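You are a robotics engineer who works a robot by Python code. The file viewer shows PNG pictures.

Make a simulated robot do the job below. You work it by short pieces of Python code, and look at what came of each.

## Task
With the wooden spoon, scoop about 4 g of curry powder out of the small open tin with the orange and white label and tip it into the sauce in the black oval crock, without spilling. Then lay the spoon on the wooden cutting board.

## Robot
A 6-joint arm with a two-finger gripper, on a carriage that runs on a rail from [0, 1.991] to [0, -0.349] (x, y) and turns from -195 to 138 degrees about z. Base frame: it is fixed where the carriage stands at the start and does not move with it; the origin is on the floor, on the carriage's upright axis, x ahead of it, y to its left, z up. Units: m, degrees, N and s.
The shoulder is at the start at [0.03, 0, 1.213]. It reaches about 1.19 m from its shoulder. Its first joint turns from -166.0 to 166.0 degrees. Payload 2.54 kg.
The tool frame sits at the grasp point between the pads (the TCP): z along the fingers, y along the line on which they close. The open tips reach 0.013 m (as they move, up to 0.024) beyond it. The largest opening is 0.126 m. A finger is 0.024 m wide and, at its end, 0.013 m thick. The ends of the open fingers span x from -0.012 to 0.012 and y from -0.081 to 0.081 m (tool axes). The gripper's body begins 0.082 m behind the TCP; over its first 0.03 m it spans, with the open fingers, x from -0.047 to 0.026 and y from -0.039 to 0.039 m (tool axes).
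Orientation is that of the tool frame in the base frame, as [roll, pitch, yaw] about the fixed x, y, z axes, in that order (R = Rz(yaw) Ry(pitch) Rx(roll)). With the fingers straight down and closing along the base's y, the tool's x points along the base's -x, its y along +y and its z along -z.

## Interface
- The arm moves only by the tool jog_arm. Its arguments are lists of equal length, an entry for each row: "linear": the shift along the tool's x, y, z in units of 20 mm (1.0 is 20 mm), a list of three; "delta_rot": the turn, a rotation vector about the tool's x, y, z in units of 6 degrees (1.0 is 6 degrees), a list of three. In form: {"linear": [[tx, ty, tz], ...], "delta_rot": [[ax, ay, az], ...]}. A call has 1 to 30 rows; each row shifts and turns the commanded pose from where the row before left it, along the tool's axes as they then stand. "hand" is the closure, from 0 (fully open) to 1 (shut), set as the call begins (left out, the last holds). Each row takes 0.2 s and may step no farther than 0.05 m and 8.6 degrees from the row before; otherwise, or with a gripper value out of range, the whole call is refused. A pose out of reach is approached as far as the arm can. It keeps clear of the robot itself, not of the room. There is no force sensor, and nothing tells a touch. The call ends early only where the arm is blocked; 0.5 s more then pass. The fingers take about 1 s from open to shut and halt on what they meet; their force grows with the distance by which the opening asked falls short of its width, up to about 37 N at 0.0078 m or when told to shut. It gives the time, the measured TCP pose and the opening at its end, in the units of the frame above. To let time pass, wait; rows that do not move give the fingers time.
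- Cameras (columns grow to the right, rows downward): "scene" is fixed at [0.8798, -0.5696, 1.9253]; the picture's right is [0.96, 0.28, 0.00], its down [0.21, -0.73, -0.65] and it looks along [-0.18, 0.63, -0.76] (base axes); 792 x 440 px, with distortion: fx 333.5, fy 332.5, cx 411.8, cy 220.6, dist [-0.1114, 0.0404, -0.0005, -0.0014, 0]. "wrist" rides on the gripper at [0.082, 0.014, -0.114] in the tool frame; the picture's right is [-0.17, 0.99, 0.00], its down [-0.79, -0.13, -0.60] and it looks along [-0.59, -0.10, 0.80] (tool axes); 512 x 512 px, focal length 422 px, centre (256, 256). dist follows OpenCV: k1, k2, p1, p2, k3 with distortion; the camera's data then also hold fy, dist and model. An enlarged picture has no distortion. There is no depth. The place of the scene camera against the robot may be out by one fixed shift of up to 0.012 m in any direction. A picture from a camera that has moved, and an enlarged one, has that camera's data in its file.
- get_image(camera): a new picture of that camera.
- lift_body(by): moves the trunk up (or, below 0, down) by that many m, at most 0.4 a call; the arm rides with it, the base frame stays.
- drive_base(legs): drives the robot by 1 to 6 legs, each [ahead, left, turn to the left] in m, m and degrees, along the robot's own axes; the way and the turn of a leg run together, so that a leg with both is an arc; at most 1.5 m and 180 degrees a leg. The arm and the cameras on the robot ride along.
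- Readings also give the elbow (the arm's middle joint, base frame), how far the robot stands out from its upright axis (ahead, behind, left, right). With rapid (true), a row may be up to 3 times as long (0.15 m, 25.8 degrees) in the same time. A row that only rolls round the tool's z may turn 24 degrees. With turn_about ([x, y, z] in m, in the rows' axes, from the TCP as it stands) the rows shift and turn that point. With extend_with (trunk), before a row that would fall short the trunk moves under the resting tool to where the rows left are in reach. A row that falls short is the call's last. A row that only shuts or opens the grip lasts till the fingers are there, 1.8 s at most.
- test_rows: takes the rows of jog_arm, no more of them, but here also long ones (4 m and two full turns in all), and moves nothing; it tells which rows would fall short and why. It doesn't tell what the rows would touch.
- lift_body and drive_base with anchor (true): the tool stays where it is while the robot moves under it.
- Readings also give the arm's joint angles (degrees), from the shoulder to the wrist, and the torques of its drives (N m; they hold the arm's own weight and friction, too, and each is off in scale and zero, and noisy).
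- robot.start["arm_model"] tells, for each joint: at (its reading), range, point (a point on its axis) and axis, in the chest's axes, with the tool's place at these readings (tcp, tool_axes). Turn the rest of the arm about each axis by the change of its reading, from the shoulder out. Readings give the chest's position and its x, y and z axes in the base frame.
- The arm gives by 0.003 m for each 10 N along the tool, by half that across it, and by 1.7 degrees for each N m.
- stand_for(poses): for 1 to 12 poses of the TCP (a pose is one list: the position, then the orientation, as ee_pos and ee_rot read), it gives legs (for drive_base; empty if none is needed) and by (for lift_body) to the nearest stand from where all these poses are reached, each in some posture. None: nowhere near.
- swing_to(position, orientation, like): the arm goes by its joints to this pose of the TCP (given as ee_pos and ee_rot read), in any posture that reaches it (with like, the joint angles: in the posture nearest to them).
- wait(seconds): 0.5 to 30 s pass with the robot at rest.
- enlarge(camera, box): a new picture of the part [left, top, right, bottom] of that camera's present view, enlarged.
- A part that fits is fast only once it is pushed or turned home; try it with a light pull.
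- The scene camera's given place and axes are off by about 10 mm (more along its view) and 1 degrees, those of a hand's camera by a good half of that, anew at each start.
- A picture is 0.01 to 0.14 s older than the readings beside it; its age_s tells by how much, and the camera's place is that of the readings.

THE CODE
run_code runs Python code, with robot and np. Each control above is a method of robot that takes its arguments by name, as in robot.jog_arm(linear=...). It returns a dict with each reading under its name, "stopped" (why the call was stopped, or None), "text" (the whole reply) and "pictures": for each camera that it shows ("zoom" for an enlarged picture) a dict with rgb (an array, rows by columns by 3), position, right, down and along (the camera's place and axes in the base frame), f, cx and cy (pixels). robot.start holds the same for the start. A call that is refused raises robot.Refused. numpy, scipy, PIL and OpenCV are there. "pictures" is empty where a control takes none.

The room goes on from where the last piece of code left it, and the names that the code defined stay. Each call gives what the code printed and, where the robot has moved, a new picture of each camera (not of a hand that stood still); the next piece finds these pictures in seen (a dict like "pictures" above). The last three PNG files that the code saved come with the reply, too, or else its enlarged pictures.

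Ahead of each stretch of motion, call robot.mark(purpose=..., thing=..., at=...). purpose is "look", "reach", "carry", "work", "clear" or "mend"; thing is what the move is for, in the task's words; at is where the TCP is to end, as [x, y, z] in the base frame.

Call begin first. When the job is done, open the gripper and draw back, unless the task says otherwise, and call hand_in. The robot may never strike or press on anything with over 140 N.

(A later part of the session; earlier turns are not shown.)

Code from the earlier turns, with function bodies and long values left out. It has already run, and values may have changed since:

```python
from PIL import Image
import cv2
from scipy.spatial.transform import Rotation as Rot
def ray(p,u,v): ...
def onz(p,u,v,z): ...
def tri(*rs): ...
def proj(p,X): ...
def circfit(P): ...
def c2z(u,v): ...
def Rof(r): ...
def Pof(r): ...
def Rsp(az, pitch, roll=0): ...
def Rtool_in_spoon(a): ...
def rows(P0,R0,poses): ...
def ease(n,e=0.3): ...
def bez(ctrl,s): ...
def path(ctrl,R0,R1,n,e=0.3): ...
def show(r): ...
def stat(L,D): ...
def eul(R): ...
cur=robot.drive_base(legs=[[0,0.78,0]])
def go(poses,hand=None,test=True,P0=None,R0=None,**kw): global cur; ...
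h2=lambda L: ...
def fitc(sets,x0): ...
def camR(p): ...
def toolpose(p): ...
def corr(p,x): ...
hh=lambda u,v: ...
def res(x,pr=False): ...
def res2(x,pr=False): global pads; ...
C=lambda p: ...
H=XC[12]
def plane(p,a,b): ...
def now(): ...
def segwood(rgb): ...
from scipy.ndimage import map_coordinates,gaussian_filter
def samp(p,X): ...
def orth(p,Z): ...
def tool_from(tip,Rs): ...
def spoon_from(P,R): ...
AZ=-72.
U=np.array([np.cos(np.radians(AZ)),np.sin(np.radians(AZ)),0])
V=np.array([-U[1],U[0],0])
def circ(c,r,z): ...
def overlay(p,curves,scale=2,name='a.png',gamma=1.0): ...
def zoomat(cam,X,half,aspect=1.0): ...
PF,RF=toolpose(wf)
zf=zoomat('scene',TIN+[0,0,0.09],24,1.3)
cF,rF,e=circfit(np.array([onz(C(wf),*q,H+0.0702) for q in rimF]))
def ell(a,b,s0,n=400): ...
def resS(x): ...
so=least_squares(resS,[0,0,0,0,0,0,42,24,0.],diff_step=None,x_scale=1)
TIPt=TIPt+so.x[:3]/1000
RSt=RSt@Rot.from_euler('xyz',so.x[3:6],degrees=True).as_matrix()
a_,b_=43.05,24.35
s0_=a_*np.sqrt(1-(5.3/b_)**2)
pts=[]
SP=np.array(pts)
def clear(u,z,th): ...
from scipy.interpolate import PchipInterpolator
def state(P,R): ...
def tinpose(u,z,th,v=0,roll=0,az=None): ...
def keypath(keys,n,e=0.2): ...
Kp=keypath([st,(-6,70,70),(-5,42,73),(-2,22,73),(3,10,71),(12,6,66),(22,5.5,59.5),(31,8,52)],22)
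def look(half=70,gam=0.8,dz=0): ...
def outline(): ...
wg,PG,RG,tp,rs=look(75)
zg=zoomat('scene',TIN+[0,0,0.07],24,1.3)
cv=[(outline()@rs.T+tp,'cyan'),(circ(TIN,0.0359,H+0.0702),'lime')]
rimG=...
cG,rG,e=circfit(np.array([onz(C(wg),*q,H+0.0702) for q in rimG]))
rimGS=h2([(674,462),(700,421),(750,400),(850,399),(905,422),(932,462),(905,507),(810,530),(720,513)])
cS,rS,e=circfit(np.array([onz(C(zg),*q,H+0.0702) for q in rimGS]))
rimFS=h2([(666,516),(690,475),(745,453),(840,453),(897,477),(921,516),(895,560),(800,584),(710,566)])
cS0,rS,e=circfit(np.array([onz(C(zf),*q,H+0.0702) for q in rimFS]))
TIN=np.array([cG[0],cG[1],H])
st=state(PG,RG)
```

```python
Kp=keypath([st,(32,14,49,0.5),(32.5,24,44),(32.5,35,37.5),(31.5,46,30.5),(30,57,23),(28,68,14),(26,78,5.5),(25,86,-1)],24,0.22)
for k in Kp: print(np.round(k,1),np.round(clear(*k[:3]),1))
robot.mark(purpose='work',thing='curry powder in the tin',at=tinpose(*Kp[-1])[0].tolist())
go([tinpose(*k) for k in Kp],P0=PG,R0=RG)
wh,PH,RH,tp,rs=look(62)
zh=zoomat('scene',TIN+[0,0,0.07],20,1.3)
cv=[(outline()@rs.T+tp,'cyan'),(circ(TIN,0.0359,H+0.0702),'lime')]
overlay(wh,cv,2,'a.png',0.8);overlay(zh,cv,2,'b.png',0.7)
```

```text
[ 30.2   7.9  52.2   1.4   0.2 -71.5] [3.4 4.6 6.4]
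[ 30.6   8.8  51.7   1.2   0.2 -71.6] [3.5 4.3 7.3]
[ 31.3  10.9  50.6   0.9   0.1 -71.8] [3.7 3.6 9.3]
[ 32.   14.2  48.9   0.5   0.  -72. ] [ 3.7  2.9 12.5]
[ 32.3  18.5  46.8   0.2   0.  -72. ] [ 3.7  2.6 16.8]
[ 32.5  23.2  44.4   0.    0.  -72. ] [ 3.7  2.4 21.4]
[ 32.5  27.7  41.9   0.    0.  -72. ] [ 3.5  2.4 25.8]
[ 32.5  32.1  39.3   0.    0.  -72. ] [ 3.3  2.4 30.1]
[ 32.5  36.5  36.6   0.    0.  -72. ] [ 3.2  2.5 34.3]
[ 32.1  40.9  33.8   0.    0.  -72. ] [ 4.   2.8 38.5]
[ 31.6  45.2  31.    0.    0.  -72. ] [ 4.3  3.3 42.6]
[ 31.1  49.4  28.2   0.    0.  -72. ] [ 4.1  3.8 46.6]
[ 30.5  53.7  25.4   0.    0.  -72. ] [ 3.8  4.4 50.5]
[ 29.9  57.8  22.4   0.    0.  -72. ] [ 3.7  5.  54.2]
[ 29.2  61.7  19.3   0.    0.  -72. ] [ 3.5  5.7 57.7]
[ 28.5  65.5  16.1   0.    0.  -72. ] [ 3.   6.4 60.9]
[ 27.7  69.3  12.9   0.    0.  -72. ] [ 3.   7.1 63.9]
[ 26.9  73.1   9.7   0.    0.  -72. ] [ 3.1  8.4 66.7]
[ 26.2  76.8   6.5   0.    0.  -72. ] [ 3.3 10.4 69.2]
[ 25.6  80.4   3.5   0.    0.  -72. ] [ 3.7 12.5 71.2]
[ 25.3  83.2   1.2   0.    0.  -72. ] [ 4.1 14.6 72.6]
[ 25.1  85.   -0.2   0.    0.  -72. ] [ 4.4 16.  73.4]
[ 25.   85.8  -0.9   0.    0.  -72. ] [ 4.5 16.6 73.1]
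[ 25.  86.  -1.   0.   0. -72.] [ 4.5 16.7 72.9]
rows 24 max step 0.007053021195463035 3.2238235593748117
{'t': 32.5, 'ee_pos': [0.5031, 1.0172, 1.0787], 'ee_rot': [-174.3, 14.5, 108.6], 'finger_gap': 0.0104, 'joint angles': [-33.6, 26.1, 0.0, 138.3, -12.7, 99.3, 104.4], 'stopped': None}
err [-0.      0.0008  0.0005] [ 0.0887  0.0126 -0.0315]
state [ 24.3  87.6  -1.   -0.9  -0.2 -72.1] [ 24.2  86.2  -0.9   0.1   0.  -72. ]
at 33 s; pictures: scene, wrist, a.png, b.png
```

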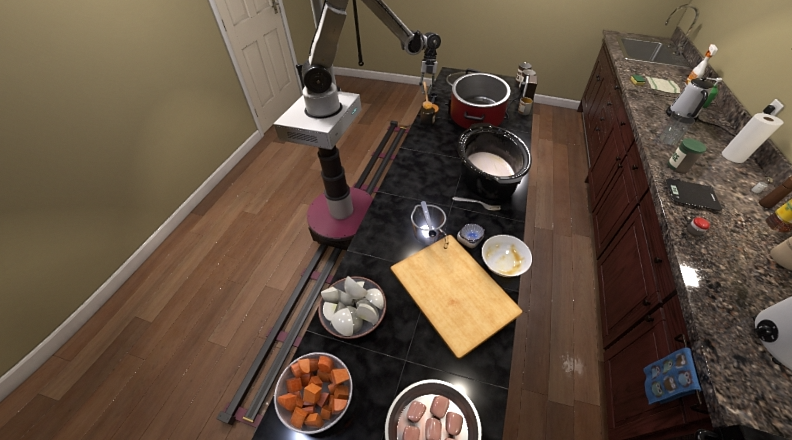

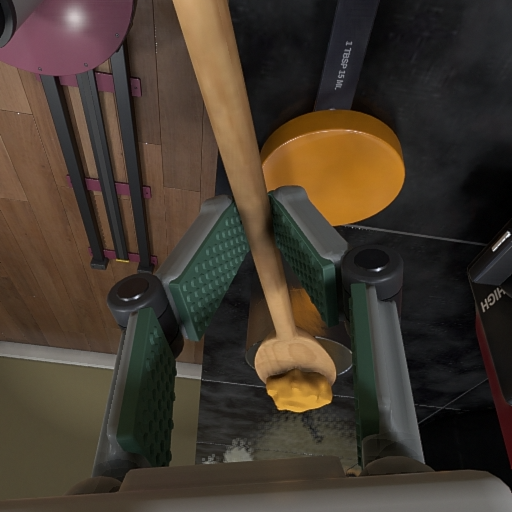

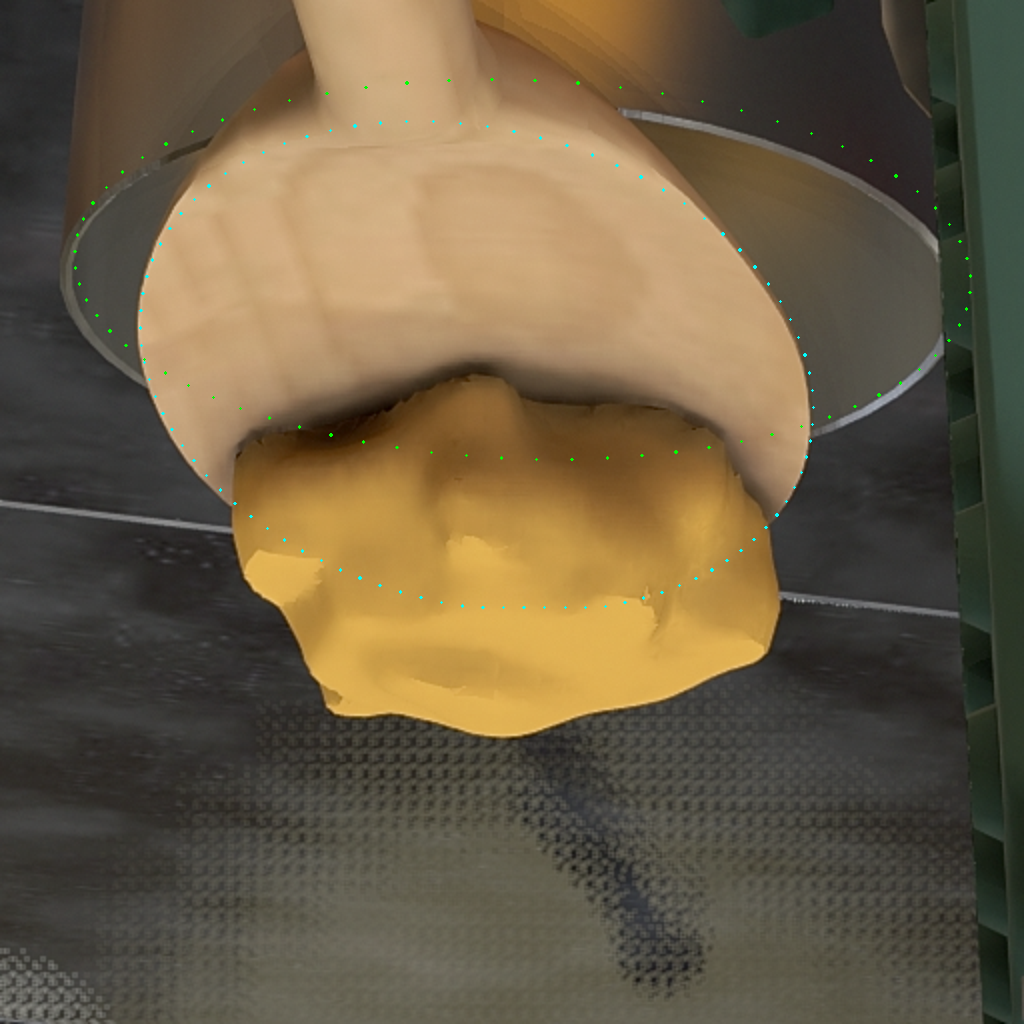

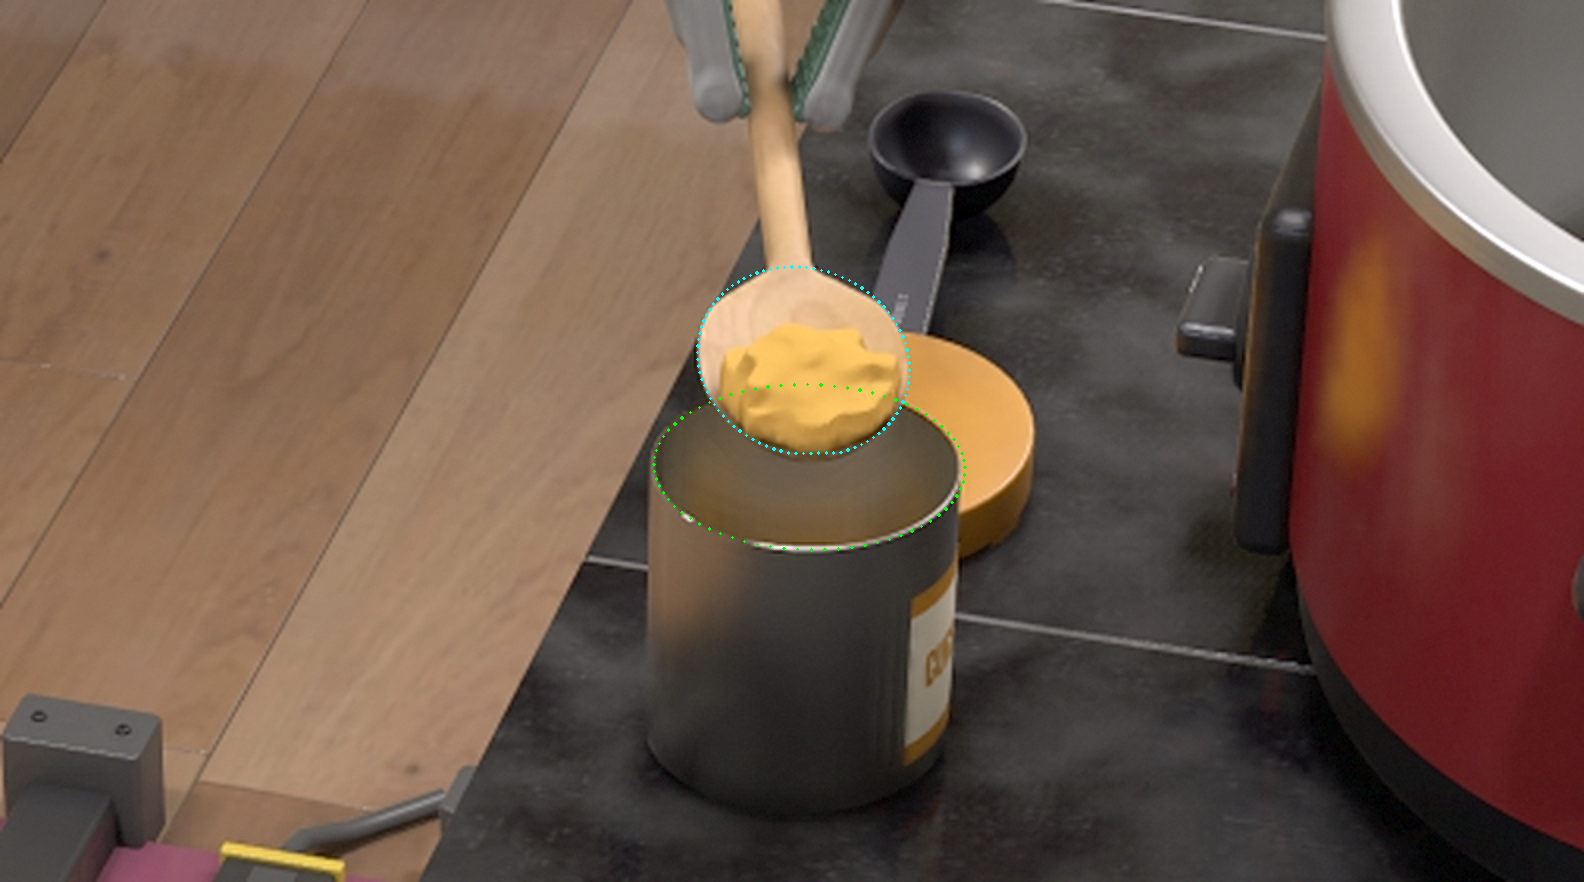

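```python
tpH,rsH=tp,rs
toS=lambda X:(np.array(X)-tpH)@rsH*1000
for nm,a,b in [('bump',(475,538),(790,324)),('leftcorner',(258,552),(728,350)),('r1',(645,598),(857,329)),('rcorner',(765,648),(895,356)),('farleft',(335,712),(748,416)),('front',(500,737),(810,420))]:
    X,e=tri(ray(C(wh),*hh(*a)),ray(C(zh),*hh(*b)));print(nm,np.round(toS(X),1),e)
def inner(x,y,D=5.8): return -D*np.clip(1-((x+s0_)/a_)**2-(y/b_)**2,0,1)
def hit(p,q):
    o,d=ray(C(p),*q);o=toS(o);d=d@rsH;t=-o[2]/d[2]
    for _ in range(40):
        X=o+d*t;t=0.5*t+0.5*(inner(X[0],X[1])-o[2])/d[2]
    return X
for q in [(238,445),(330,425),(400,400),(475,374),(520,400),(600,405),(680,410),(722,440)]: print(q,np.round(hit(wh,hh(*q)),1))
zh2=zoomat('scene',tpH-rsH[:,0]*0.025,7,1.3)
im=Image.fromarray(zh2['rgb']).resize((1584,882),Image.BICUBIC);im.save('b.png')
wh2=robot.enlarge(camera='wrist',box=[258,350,343,435])['pictures']['zoom']
g=wh2['rgb'].astype(float);Image.fromarray(np.clip((g-60)*1.5,0,255).astype(np.uint8)).resize((1024,1024),Image.BICUBIC).save('a.png')
print(toS(C(wh)['position']),toS(C(zh)['position']))
```

```text
bump [-39.9  -2.    9.8] [0.0016, 0.0016]
leftcorner [-32.3 -18.    7.9] [0.0002, 0.0002]
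r1 [-33.7  11.3  11.9] [0.0, 0.0]
rcorner [-22.2  19.4  11.4] [0.0002, 0.0002]
farleft [ -0.8 -15.9   9. ] [0.0004, 0.0004]
front [ 2.8 -2.4  9.8] [0.0007, 0.0007]
(238, 445) [-30.4 -20.1  -1.4]
(330, 425) [-29.  -13.2  -3.6]
(400, 400) [-30.7  -7.5  -4.9]
(475, 374) [-33.7  -1.3  -5.6]
(520, 400) [-29.5   1.8  -5.3]
(600, 405) [-29.8   8.   -4.7]
(680, 410) [-31.5  14.2  -3.5]
(722, 440) [-28.5  17.1  -2.4]
[-287.038    27.9575  107.6333] [1466.5201 -125.0511  820.3429]
at 33 s; pictures: b.png, a.png
```

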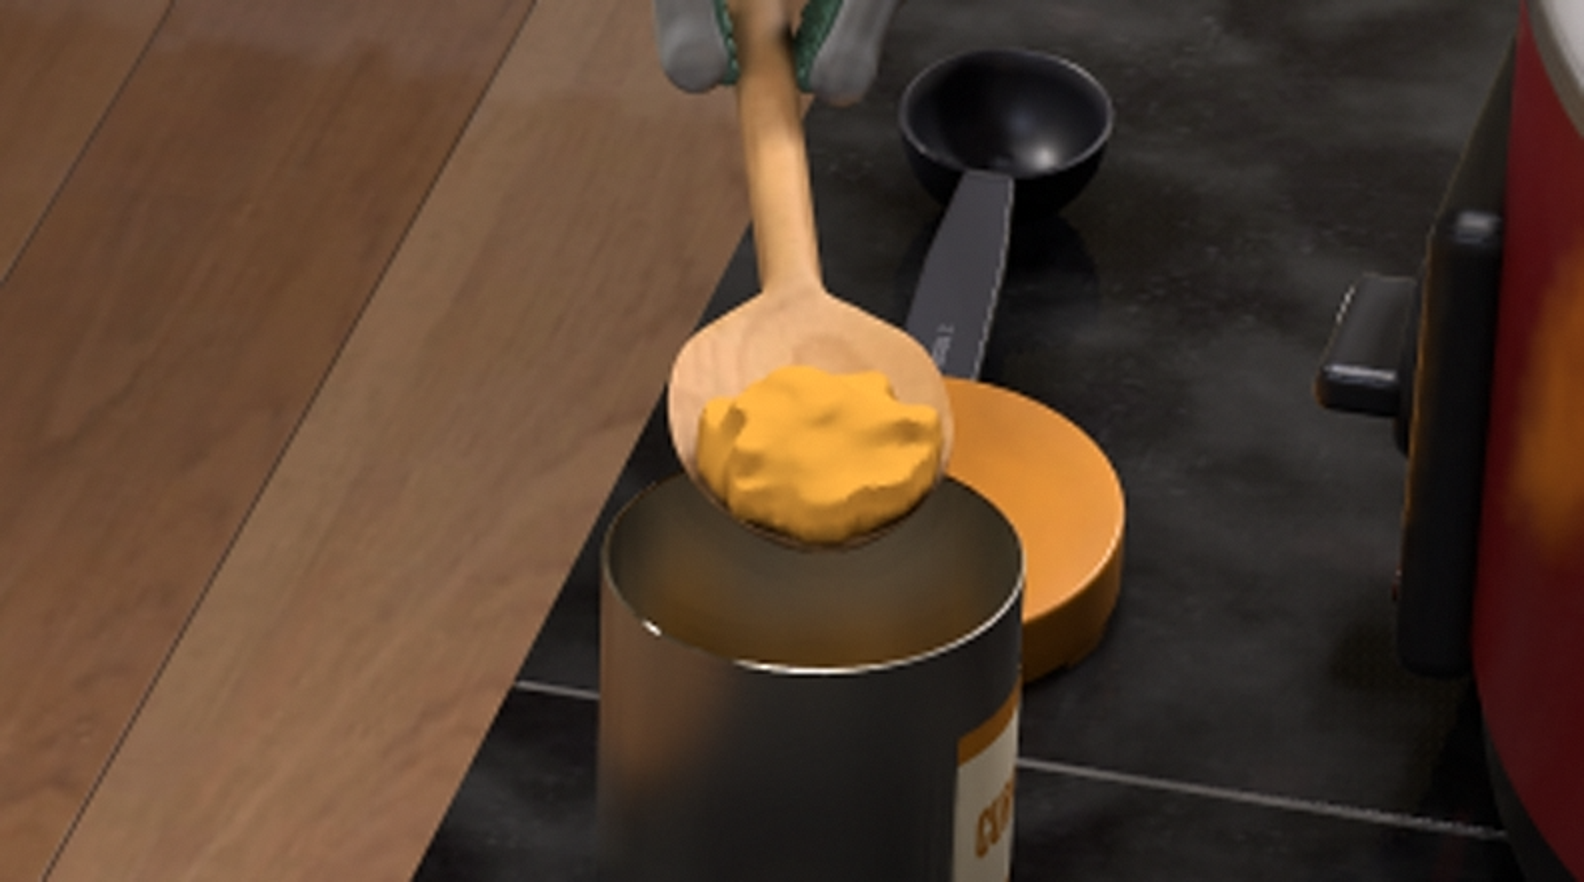

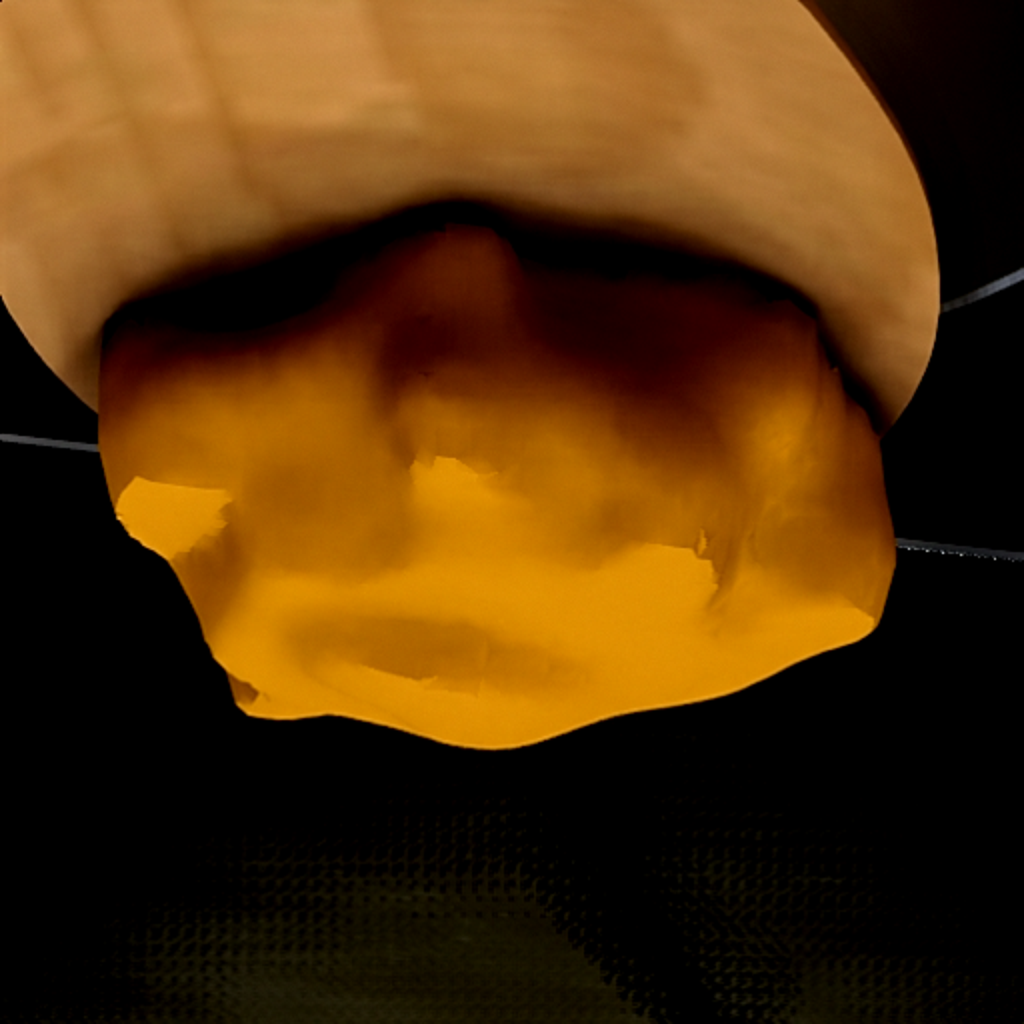

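```python
def powmask(p):
    g=gaussian_filter(p['rgb'].astype(float),(0.8,0.8,0));r,gg,b=g[...,0],g[...,1],g[...,2]
    m=((b/np.maximum(r,1))<0.43)&(r>60)
    return m
from scipy.ndimage import label,binary_fill_holes,binary_opening
def comp(m,uv):
    m=binary_opening(m,iterations=2);l,n=label(m);k=l[int(uv[1]),int(uv[0])];return binary_fill_holes(l==k) if k else m&False
polyS=[(697,440),(703,402),(735,397),(765,375),(790,365),(840,372),(885,372),(893,398),(935,405),(942,440),(935,480),(900,515),(850,537),(800,541),(750,522),(725,495),(700,470)]
mS=np.zeros((882,1584),np.uint8);cv2.fillPoly(mS,[np.array(polyS,np.int32)],1);mS=mS[::2,::2]>0
ctr=tpH+rsH@np.array([-0.016,0,0.004])
mW=comp(powmask(wh),proj(C(wh),ctr)[0])
Image.fromarray((mW*255).astype(np.uint8)).save('a.png')
gx,gy,gz=np.meshgrid(np.arange(-60,8,0.5),np.arange(-26,26,0.5),np.arange(-7,22,0.5),indexing='ij')
Xw=np.stack([gx,gy,gz],-1).reshape(-1,3)/1000@rsH.T+tpH
def inm(p,m,X):
    uv=np.round(proj(C(p),X)).astype(int);ok=(uv[:,0]>=0)&(uv[:,1]>=0)&(uv[:,0]<m.shape[1])&(uv[:,1]<m.shape[0]);o=np.zeros(len(X),bool);o[ok]=m[uv[ok,1],uv[ok,0]];return o
occ=(inm(wh,mW,Xw)&inm(zh2,mS,Xw)).reshape(gx.shape)&(gz>inner(gx,gy))
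foot=((gx+s0_)/(a_+1))**2+(gy/(b_+1))**2<1
print('hull',occ.sum()*0.125/1000)
for top in (9,10.5,12):
  print(top,[round((occ&foot&(gz<top)&(gx>back)).sum()*0.125/1000,1) for back in (-30,-33,-36)])
for q in [(703,402),(735,397),(790,365),(885,372),(893,398),(935,405),(935,455),(890,487),(840,500),(790,495),(735,480),(735,440)]:
    o,d=ray(C(zh2),*hh(*q));o=toS(o);d=d@rsH;print(q,np.round(o+d*(10-o[2])/d[2],1))
print('wrist px',mW.sum())
```

```text
hull 22.73425
9 [np.float64(11.5), np.float64(12.8), np.float64(14.0)]
10.5 [np.float64(12.9), np.float64(14.4), np.float64(15.6)]
12 [np.float64(14.1), np.float64(15.6), np.float64(17.0)]
(703, 402) [-28.4 -19.3  10. ]
(735, 397) [-29.9 -13.8  10. ]
(790, 365) [-40.3  -3.9  10. ]
(885, 372) [-37.6  12.   10. ]
(893, 398) [-28.8  12.8  10. ]
(935, 405) [-26.3  19.7  10. ]
(935, 455) [-9.8 18.5 10. ]
(890, 487) [ 0.4 10.3 10. ]
(840, 500) [ 4.4  1.7 10. ]
(790, 495) [ 2.6 -6.5 10. ]
(735, 480) [ -2.5 -15.4  10. ]
(735, 440) [-15.6 -14.6  10. ]
wrist px 36889
at 33 s; pictures: a.png
```

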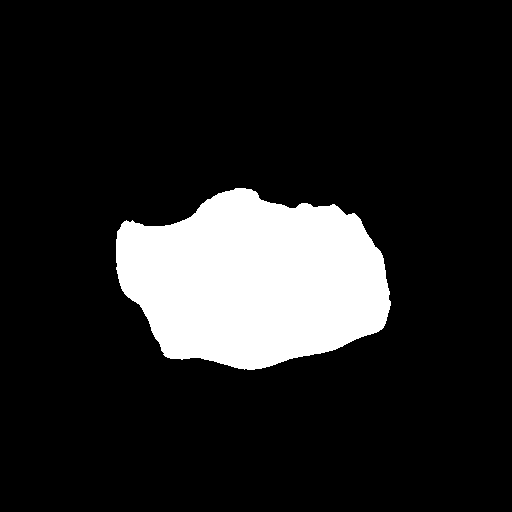

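```python
def clear3(u,z,th,v=0,roll=0,az=None):
    X=SP@Rsp(0,th,roll).T+[u,v,z];r=np.hypot(X[:,0],X[:,1])
    d=np.where(X[:,2]<70.2,np.abs(35.8-r)-0.5,np.hypot(X[:,2]-70.2,np.maximum(0,np.abs(r-35.8)-0.5)))
    return round(d.min(),1)
def load(w=None):
    if w is None: w=robot.enlarge(camera='wrist',box=[238,323,362,447])['pictures']['zoom']
    m=binary_opening(powmask(w),iterations=2)
    P,R=toolpose(w);tp,rs=spoon_from(P,R)
    E=ell(a_+6,b_+6,s0_,90)/1000;X=np.r_[E-[0,0,.003],E+[0,0,.016]]@rs.T+tp
    hull=cv2.convexHull(proj(C(w),X).astype(np.int32));k=np.zeros(m.shape,np.uint8);cv2.fillPoly(k,[hull],1)
    m&=k>0;l,n=label(m)
    if n==0: return w,0,np.zeros(2)
    m=binary_fill_holes(l==(np.bincount(l.ravel())[1:].argmax()+1));ys,xs=np.nonzero(m)
    return w,int(m.sum()),np.array([xs.mean(),ys.mean()])
_,A0,c0=load(wh);print(A0,c0)
def rollkey(ro): return (22,np.interp(ro,[0,20,50],[85,84,88]),6,np.interp(ro,[0,20,50],[0,12,14]),ro,AZ)
print([(ro,clear3(*rollkey(ro))) for ro in range(10,60,5)])
st=np.array([24.3,86.4,-1,-0.2,0,AZ]);P0,R0=tinpose(*st)
L,D=rows(P0,R0,[tinpose(*rollkey(ro)) for ro in (20,30,40,50,60)]);tt=robot.test_rows(linear=L,delta_rot=D)['text'].split('\n')[0];print(tt)
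if 'every row' in tt:
    Kp=keypath([st,rollkey(20)],8,0.35);print([clear3(*k) for k in Kp])
    robot.mark(purpose='work',thing='excess curry powder back into the tin',at=tinpose(*rollkey(35))[0].tolist())
    go([tinpose(*k) for k in Kp],P0=P0,R0=R0);kcur=Kp[-1]
    w,A,c=load();print(20,A,c)
    ro=20
    while abs(A/A0-1)<0.06 and np.linalg.norm(c-c0)<8 and ro<36:
        ro+=4;Kp=keypath([kcur,rollkey(ro)],2,0.35);go([tinpose(*k) for k in Kp],test=False,P0=tinpose(*kcur)[0],R0=tinpose(*kcur)[1]);kcur=Kp[-1]
        w,A,c=load();print(ro,A,c)
    zi=zoomat('scene',TIN+[0,0,0.07],20,1.3)
    overlay(w,[],2,'a.png',0.9);overlay(zi,[],2,'b.png',0.8)
```

```text
36889 [254.3392 280.3313]
[(10, np.float64(8.7)), (15, np.float64(7.8)), (20, np.float64(6.7)), (25, np.float64(6.4)), (30, np.float64(6.1)), (35, np.float64(5.7)), (40, np.float64(5.3)), (45, np.float64(4.9)), (50, np.float64(4.5)), (55, np.float64(3.6))]
every row is in reach
[np.float64(5.0), np.float64(5.3), np.float64(5.8), np.float64(6.3), np.float64(6.5), np.float64(6.7), np.float64(6.7), np.float64(6.7)]
rows 8 max step 0.003814424899441768 4.074843438359595
{'t': 34.4, 'ee_pos': [0.5106, 1.0187, 1.0971], 'ee_rot': [165.6, 7.0, 103.8], 'finger_gap': 0.01, 'joint angles': [-32.7, 16.9, 0.0, 140.1, -11.2, 78.7, 108.7], 'stopped': None}
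err [ 0.0018  0.0005 -0.0001] [-0.0153  0.0014 -0.1413]
20 37291 [252.7809 276.8726]
rows 2 max step 0.0004673804498833776 2.0015384615384724
{'t': 35.6, 'ee_pos': [0.5098, 1.0177, 1.0973], 'ee_rot': [161.6, 6.7, 102.9], 'finger_gap': 0.0103, 'joint angles': [-33.3, 15.9, 0.0, 141.7, -12.8, 75.1, 110.8], 'stopped': None}
err [ 0.0019 -0.0003 -0.0001] [-0.0263 -0.0069 -0.1471]
24 36475 [253.5833 275.7864]
rows 2 max step 0.00044750806741278813 2.001538461538465
{'t': 36.6, 'ee_pos': [0.5081, 1.0187, 1.0973], 'ee_rot': [157.5, 6.5, 101.9], 'finger_gap': 0.0103, 'joint angles': [-33.9, 15.1, 0.0, 143.3, -14.5, 71.5, 112.7], 'stopped': None}
err [ 0.001   0.0009 -0.0002] [-0.1726 -0.1534 -0.2657]
28 36883 [255.1232 276.2653]
rows 2 max step 0.00042819904048742725 2.001538461538459
{'t': 37.5, 'ee_pos': [0.5078, 1.0182, 1.0979], 'ee_rot': [153.5, 6.0, 101.0], 'finger_gap': 0.0099, 'joint angles': [-34.6, 14.5, 0.0, 145.0, -16.3, 68.2, 114.9], 'stopped': None}
err [0.0015 0.0007 0.0004] [-0.1043 -0.1604 -0.3244]
32 36891 [249.6922 276.4853]
rows 2 max step 0.0004096336262564584 2.0015384615384746
{'t': 38.4, 'ee_pos': [0.5049, 1.0182, 1.0984], 'ee_rot': [149.8, 5.5, 100.6], 'finger_gap': 0.0105, 'joint angles': [-35.3, 14.1, 0.0, 146.9, -18.3, 64.9, 116.9], 'stopped': None}
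err [-0.0006  0.0008  0.0009] [-0.1444  0.1038  0.0562]
36 36996 [250.3848 276.8456]
at 38 s; pictures: scene, wrist, a.png, b.png
```

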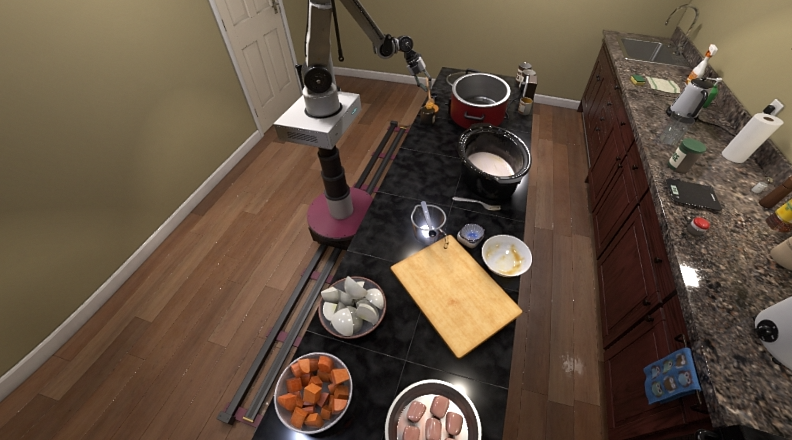

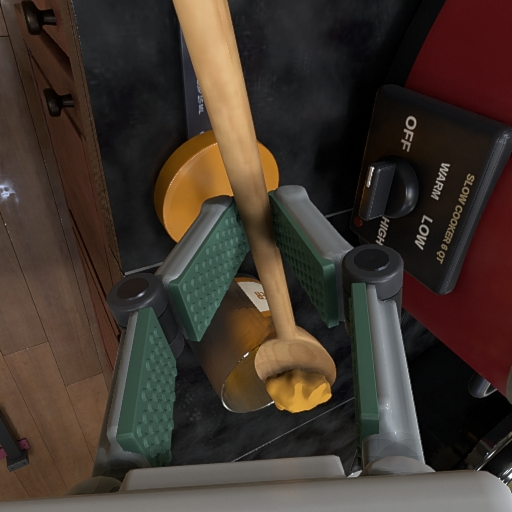

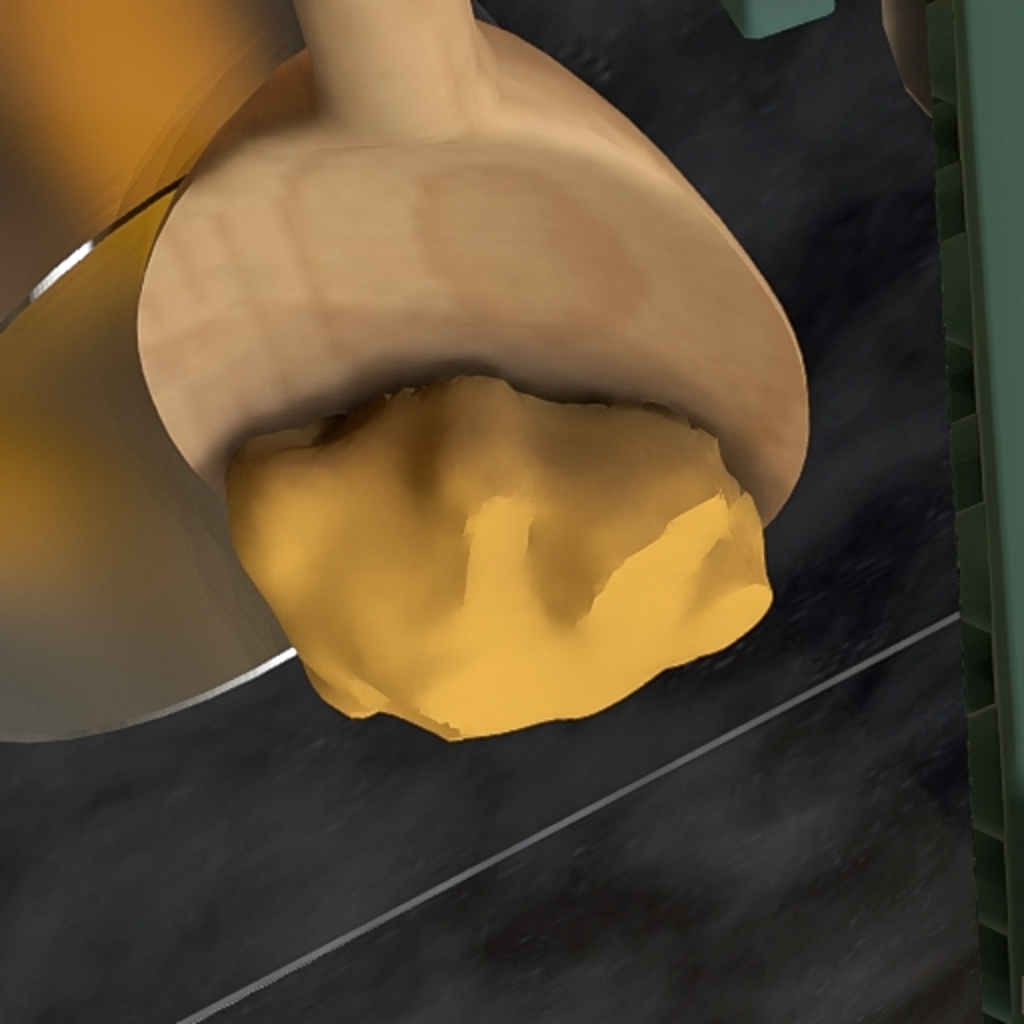

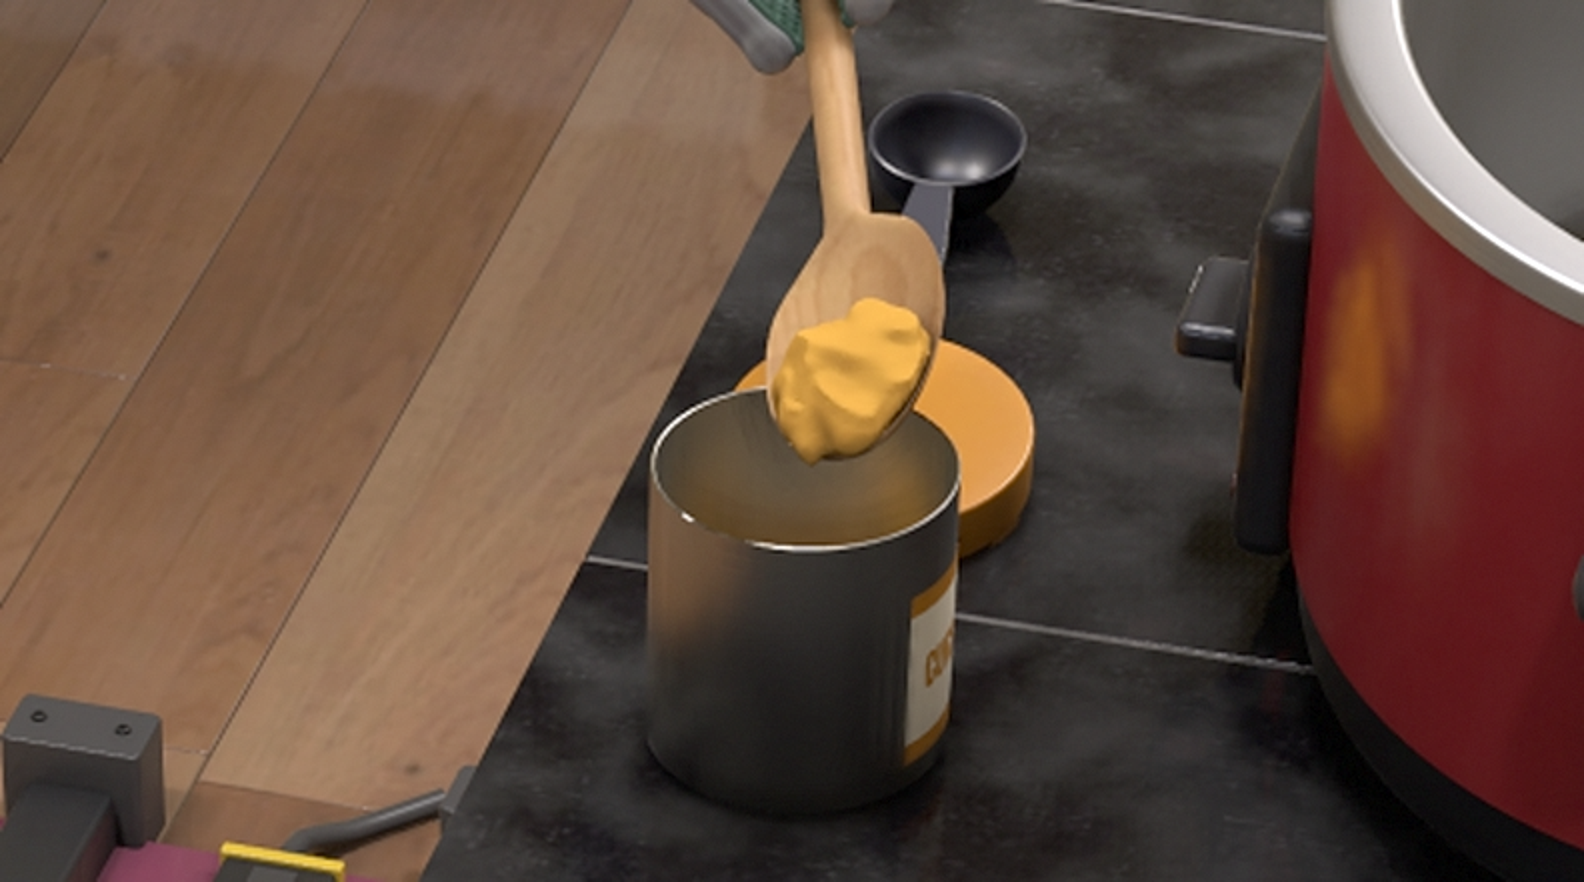

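```python
wi=w;PI,RI=toolpose(wi);tpI,rsI=spoon_from(PI,RI)
polyI=[(773,385),(785,350),(802,329),(848,320),(858,300),(880,298),(910,308),(928,335),(925,365),(905,405),(880,440),(850,456),(825,457),(810,463),(795,445),(778,415)]
mI=np.zeros((882,1584),np.uint8);cv2.fillPoly(mI,[np.array(polyI,np.int32)],1);mI=mI[::2,::2]>0
overlay(zi,[(outline()@rsI.T+tpI,'cyan')],2,'b.png',0.8)
Xi=np.stack([gx,gy,gz],-1).reshape(-1,3)/1000@rsI.T+tpI
occ2=occ&inm(zi,mI,Xi).reshape(gx.shape)
print('hull',occ2.sum()*0.125/1000,(C(zi)['position']-tpI)@rsI)
for top in (9,10.5,12):
  print(top,[round((occ2&foot&(gz<top)&(gx>back)).sum()*0.125/1000,1) for back in (-30,-33,-36)])
A1,c1=A,c
while abs(A/A1-1)<0.05 and np.linalg.norm(c-c1)<7 and ro<51:
    ro+=3;Kp=keypath([kcur,rollkey(ro)],2,0.35);go([tinpose(*k) for k in Kp],test=False,P0=tinpose(*kcur)[0],R0=tinpose(*kcur)[1]);kcur=Kp[-1]
    w,A,c=load();print(ro,A,c)
zj=zoomat('scene',TIN+[0,0,0.07],20,1.3)
overlay(w,[],2,'a.png',0.9);overlay(zj,[],2,'c.png',0.8)
```

```text
hull 20.978 [1.3612 0.4683 0.8833]
9 [np.float64(11.0), np.float64(12.2), np.float64(13.3)]
10.5 [np.float64(12.4), np.float64(13.8), np.float64(14.9)]
12 [np.float64(13.6), np.float64(15.0), np.float64(16.3)]
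rows 2 max step 0.0002948225658307717 1.50115384615385
{'t': 39.3, 'ee_pos': [0.5051, 1.0182, 1.0975], 'ee_rot': [146.8, 5.1, 99.8], 'finger_gap': 0.0105, 'joint angles': [-35.8, 14.2, 0.0, 148.7, -20.1, 62.5, 119.1], 'stopped': None}
err [0.0002 0.001  0.0001] [-0.1406  0.074  -0.1586]
39 37082 [250.3941 276.5929]
rows 2 max step 0.00028543409558155086 1.5011538461538558
{'t': 40.3, 'ee_pos': [0.5063, 1.0175, 1.0957], 'ee_rot': [143.8, 4.7, 99.2], 'finger_gap': 0.0101, 'joint angles': [-36.2, 14.5, 0.0, 150.7, -22.0, 60.0, 121.1], 'stopped': None}
err [ 0.0019  0.0004 -0.0016] [-0.1657  0.0332 -0.1955]
42 41507 [172.9611 256.5531]
at 41 s; pictures: scene, wrist, b.png, a.png, c.png
```

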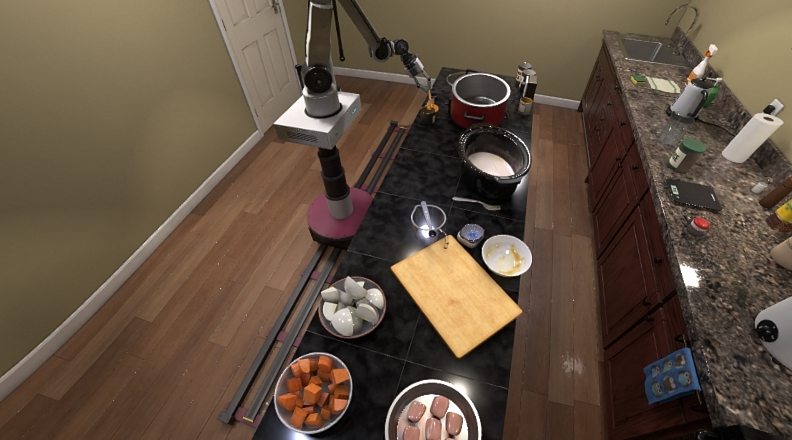

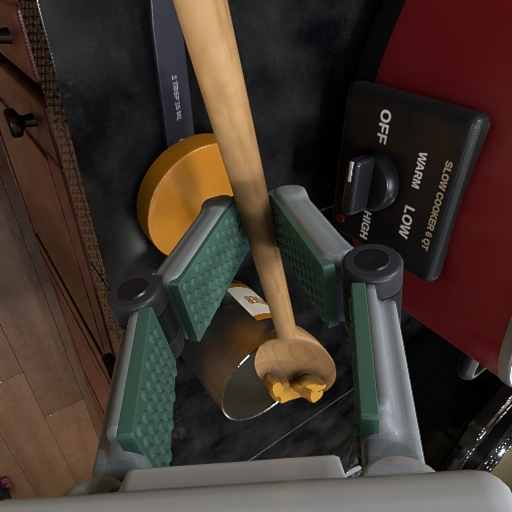

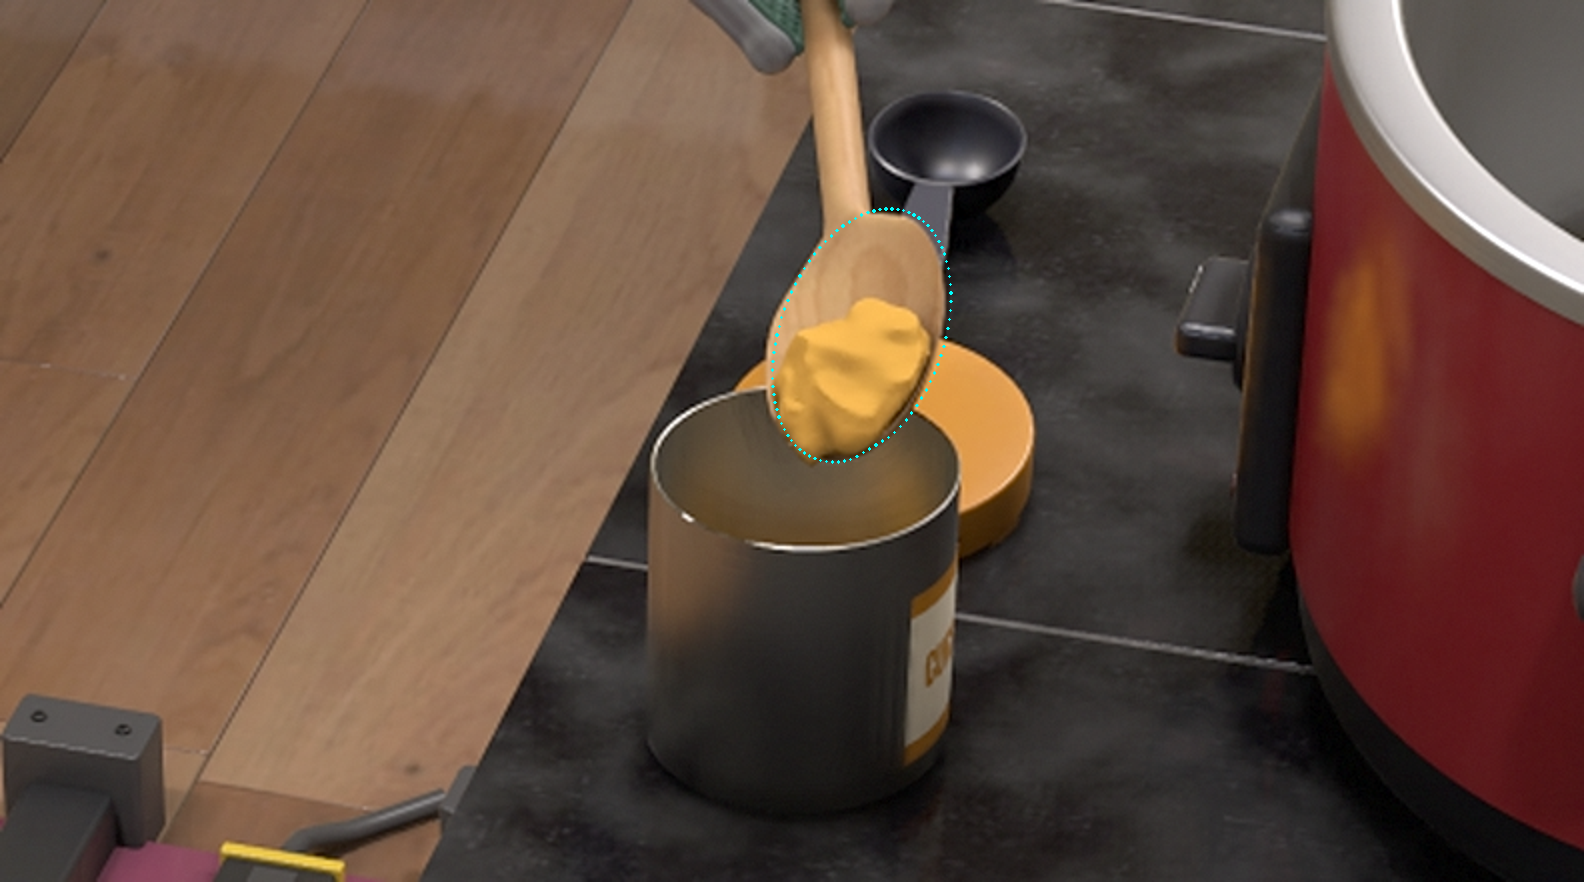

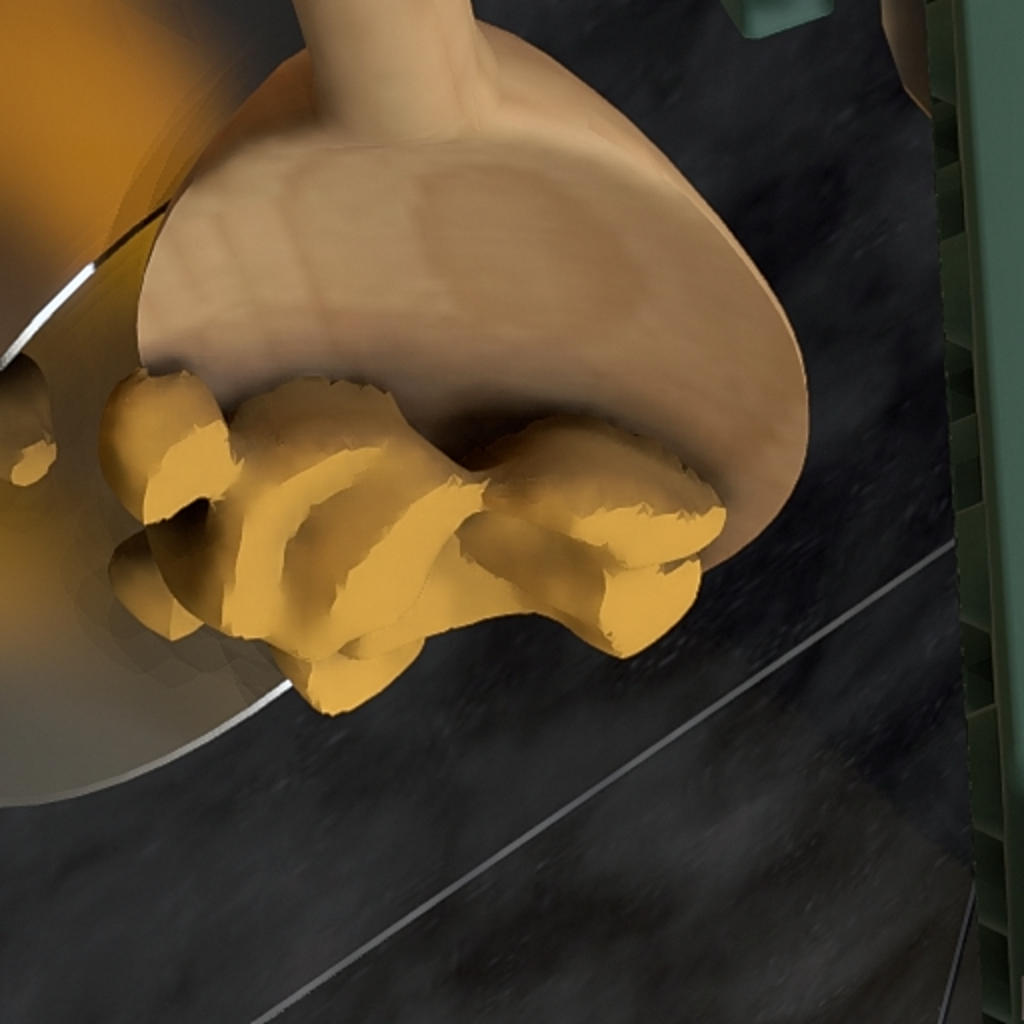

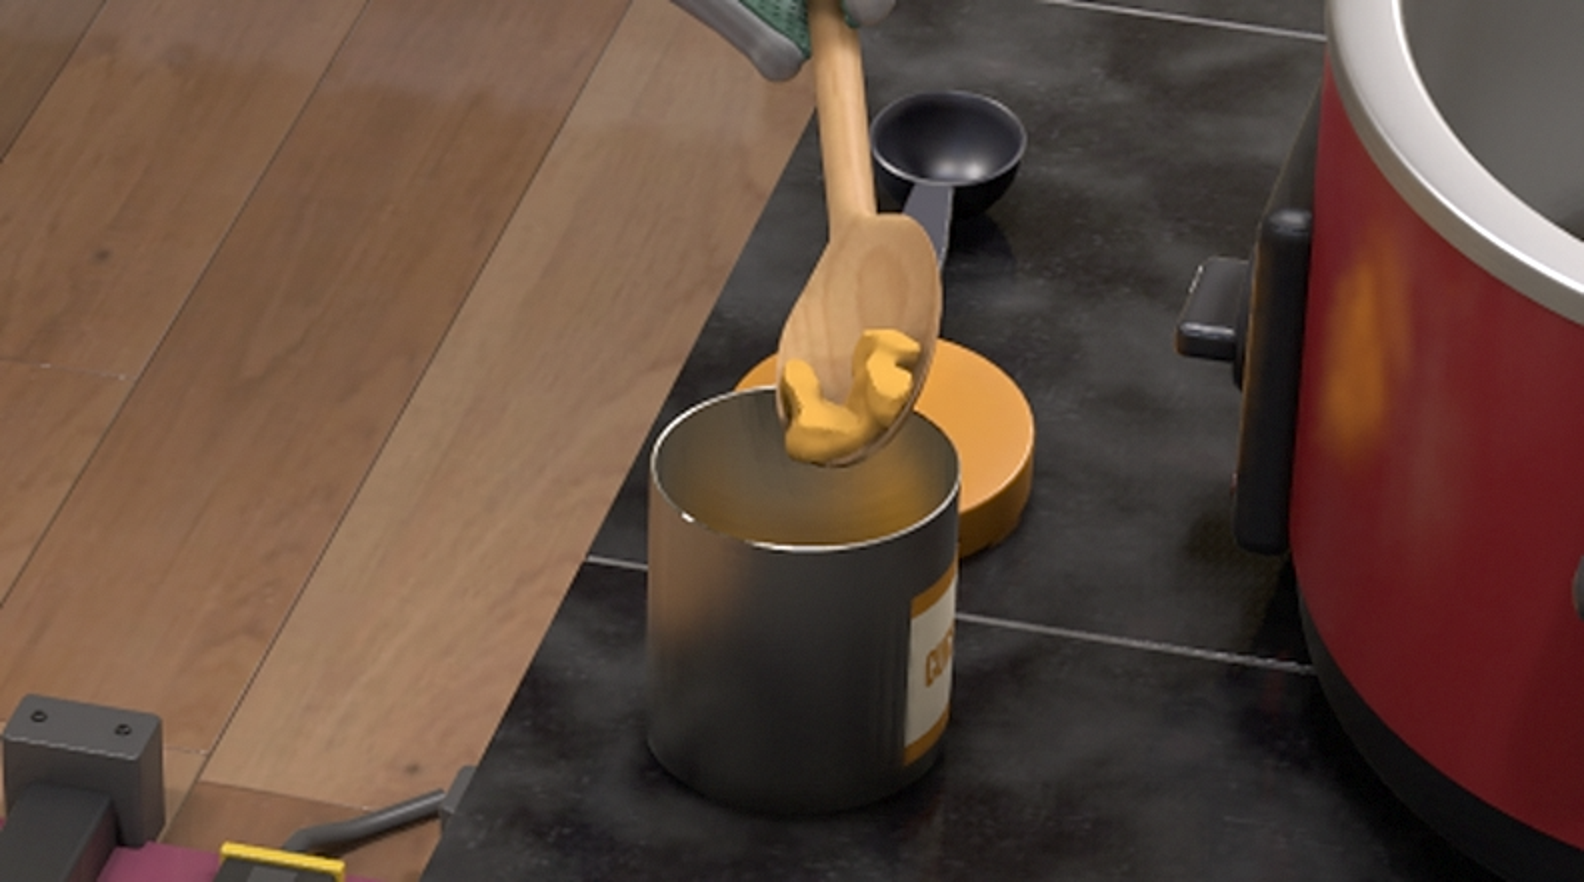

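```python
wj=w
wk=robot.enlarge(camera='wrist',box=[252,345,337,430])['pictures']['zoom']
PK,RK=toolpose(wk);tpK,rsK=spoon_from(PK,RK)
zk=zoomat('scene',tpK-rsK[:,0]*0.025,7,1.3)
overlay(wk,[],2,'a.png',0.9);overlay(zk,[],2,'b.png',1.0)
zk2=zoomat('scene',TIN+[0,-0.02,0.0],35,1.5);overlay(zk2,[],2,'c.png',0.7)
print(np.round(state(PK,RK),1),np.round(state(Pof(cur),Rof(cur)),1))
```

```text
[ 21.3  86.7   5.9  13.8  41.9 -72.3] [ 22.3  85.8   5.9  14.8  41.9 -72.2]
at 41 s; pictures: a.png, b.png, c.png
```

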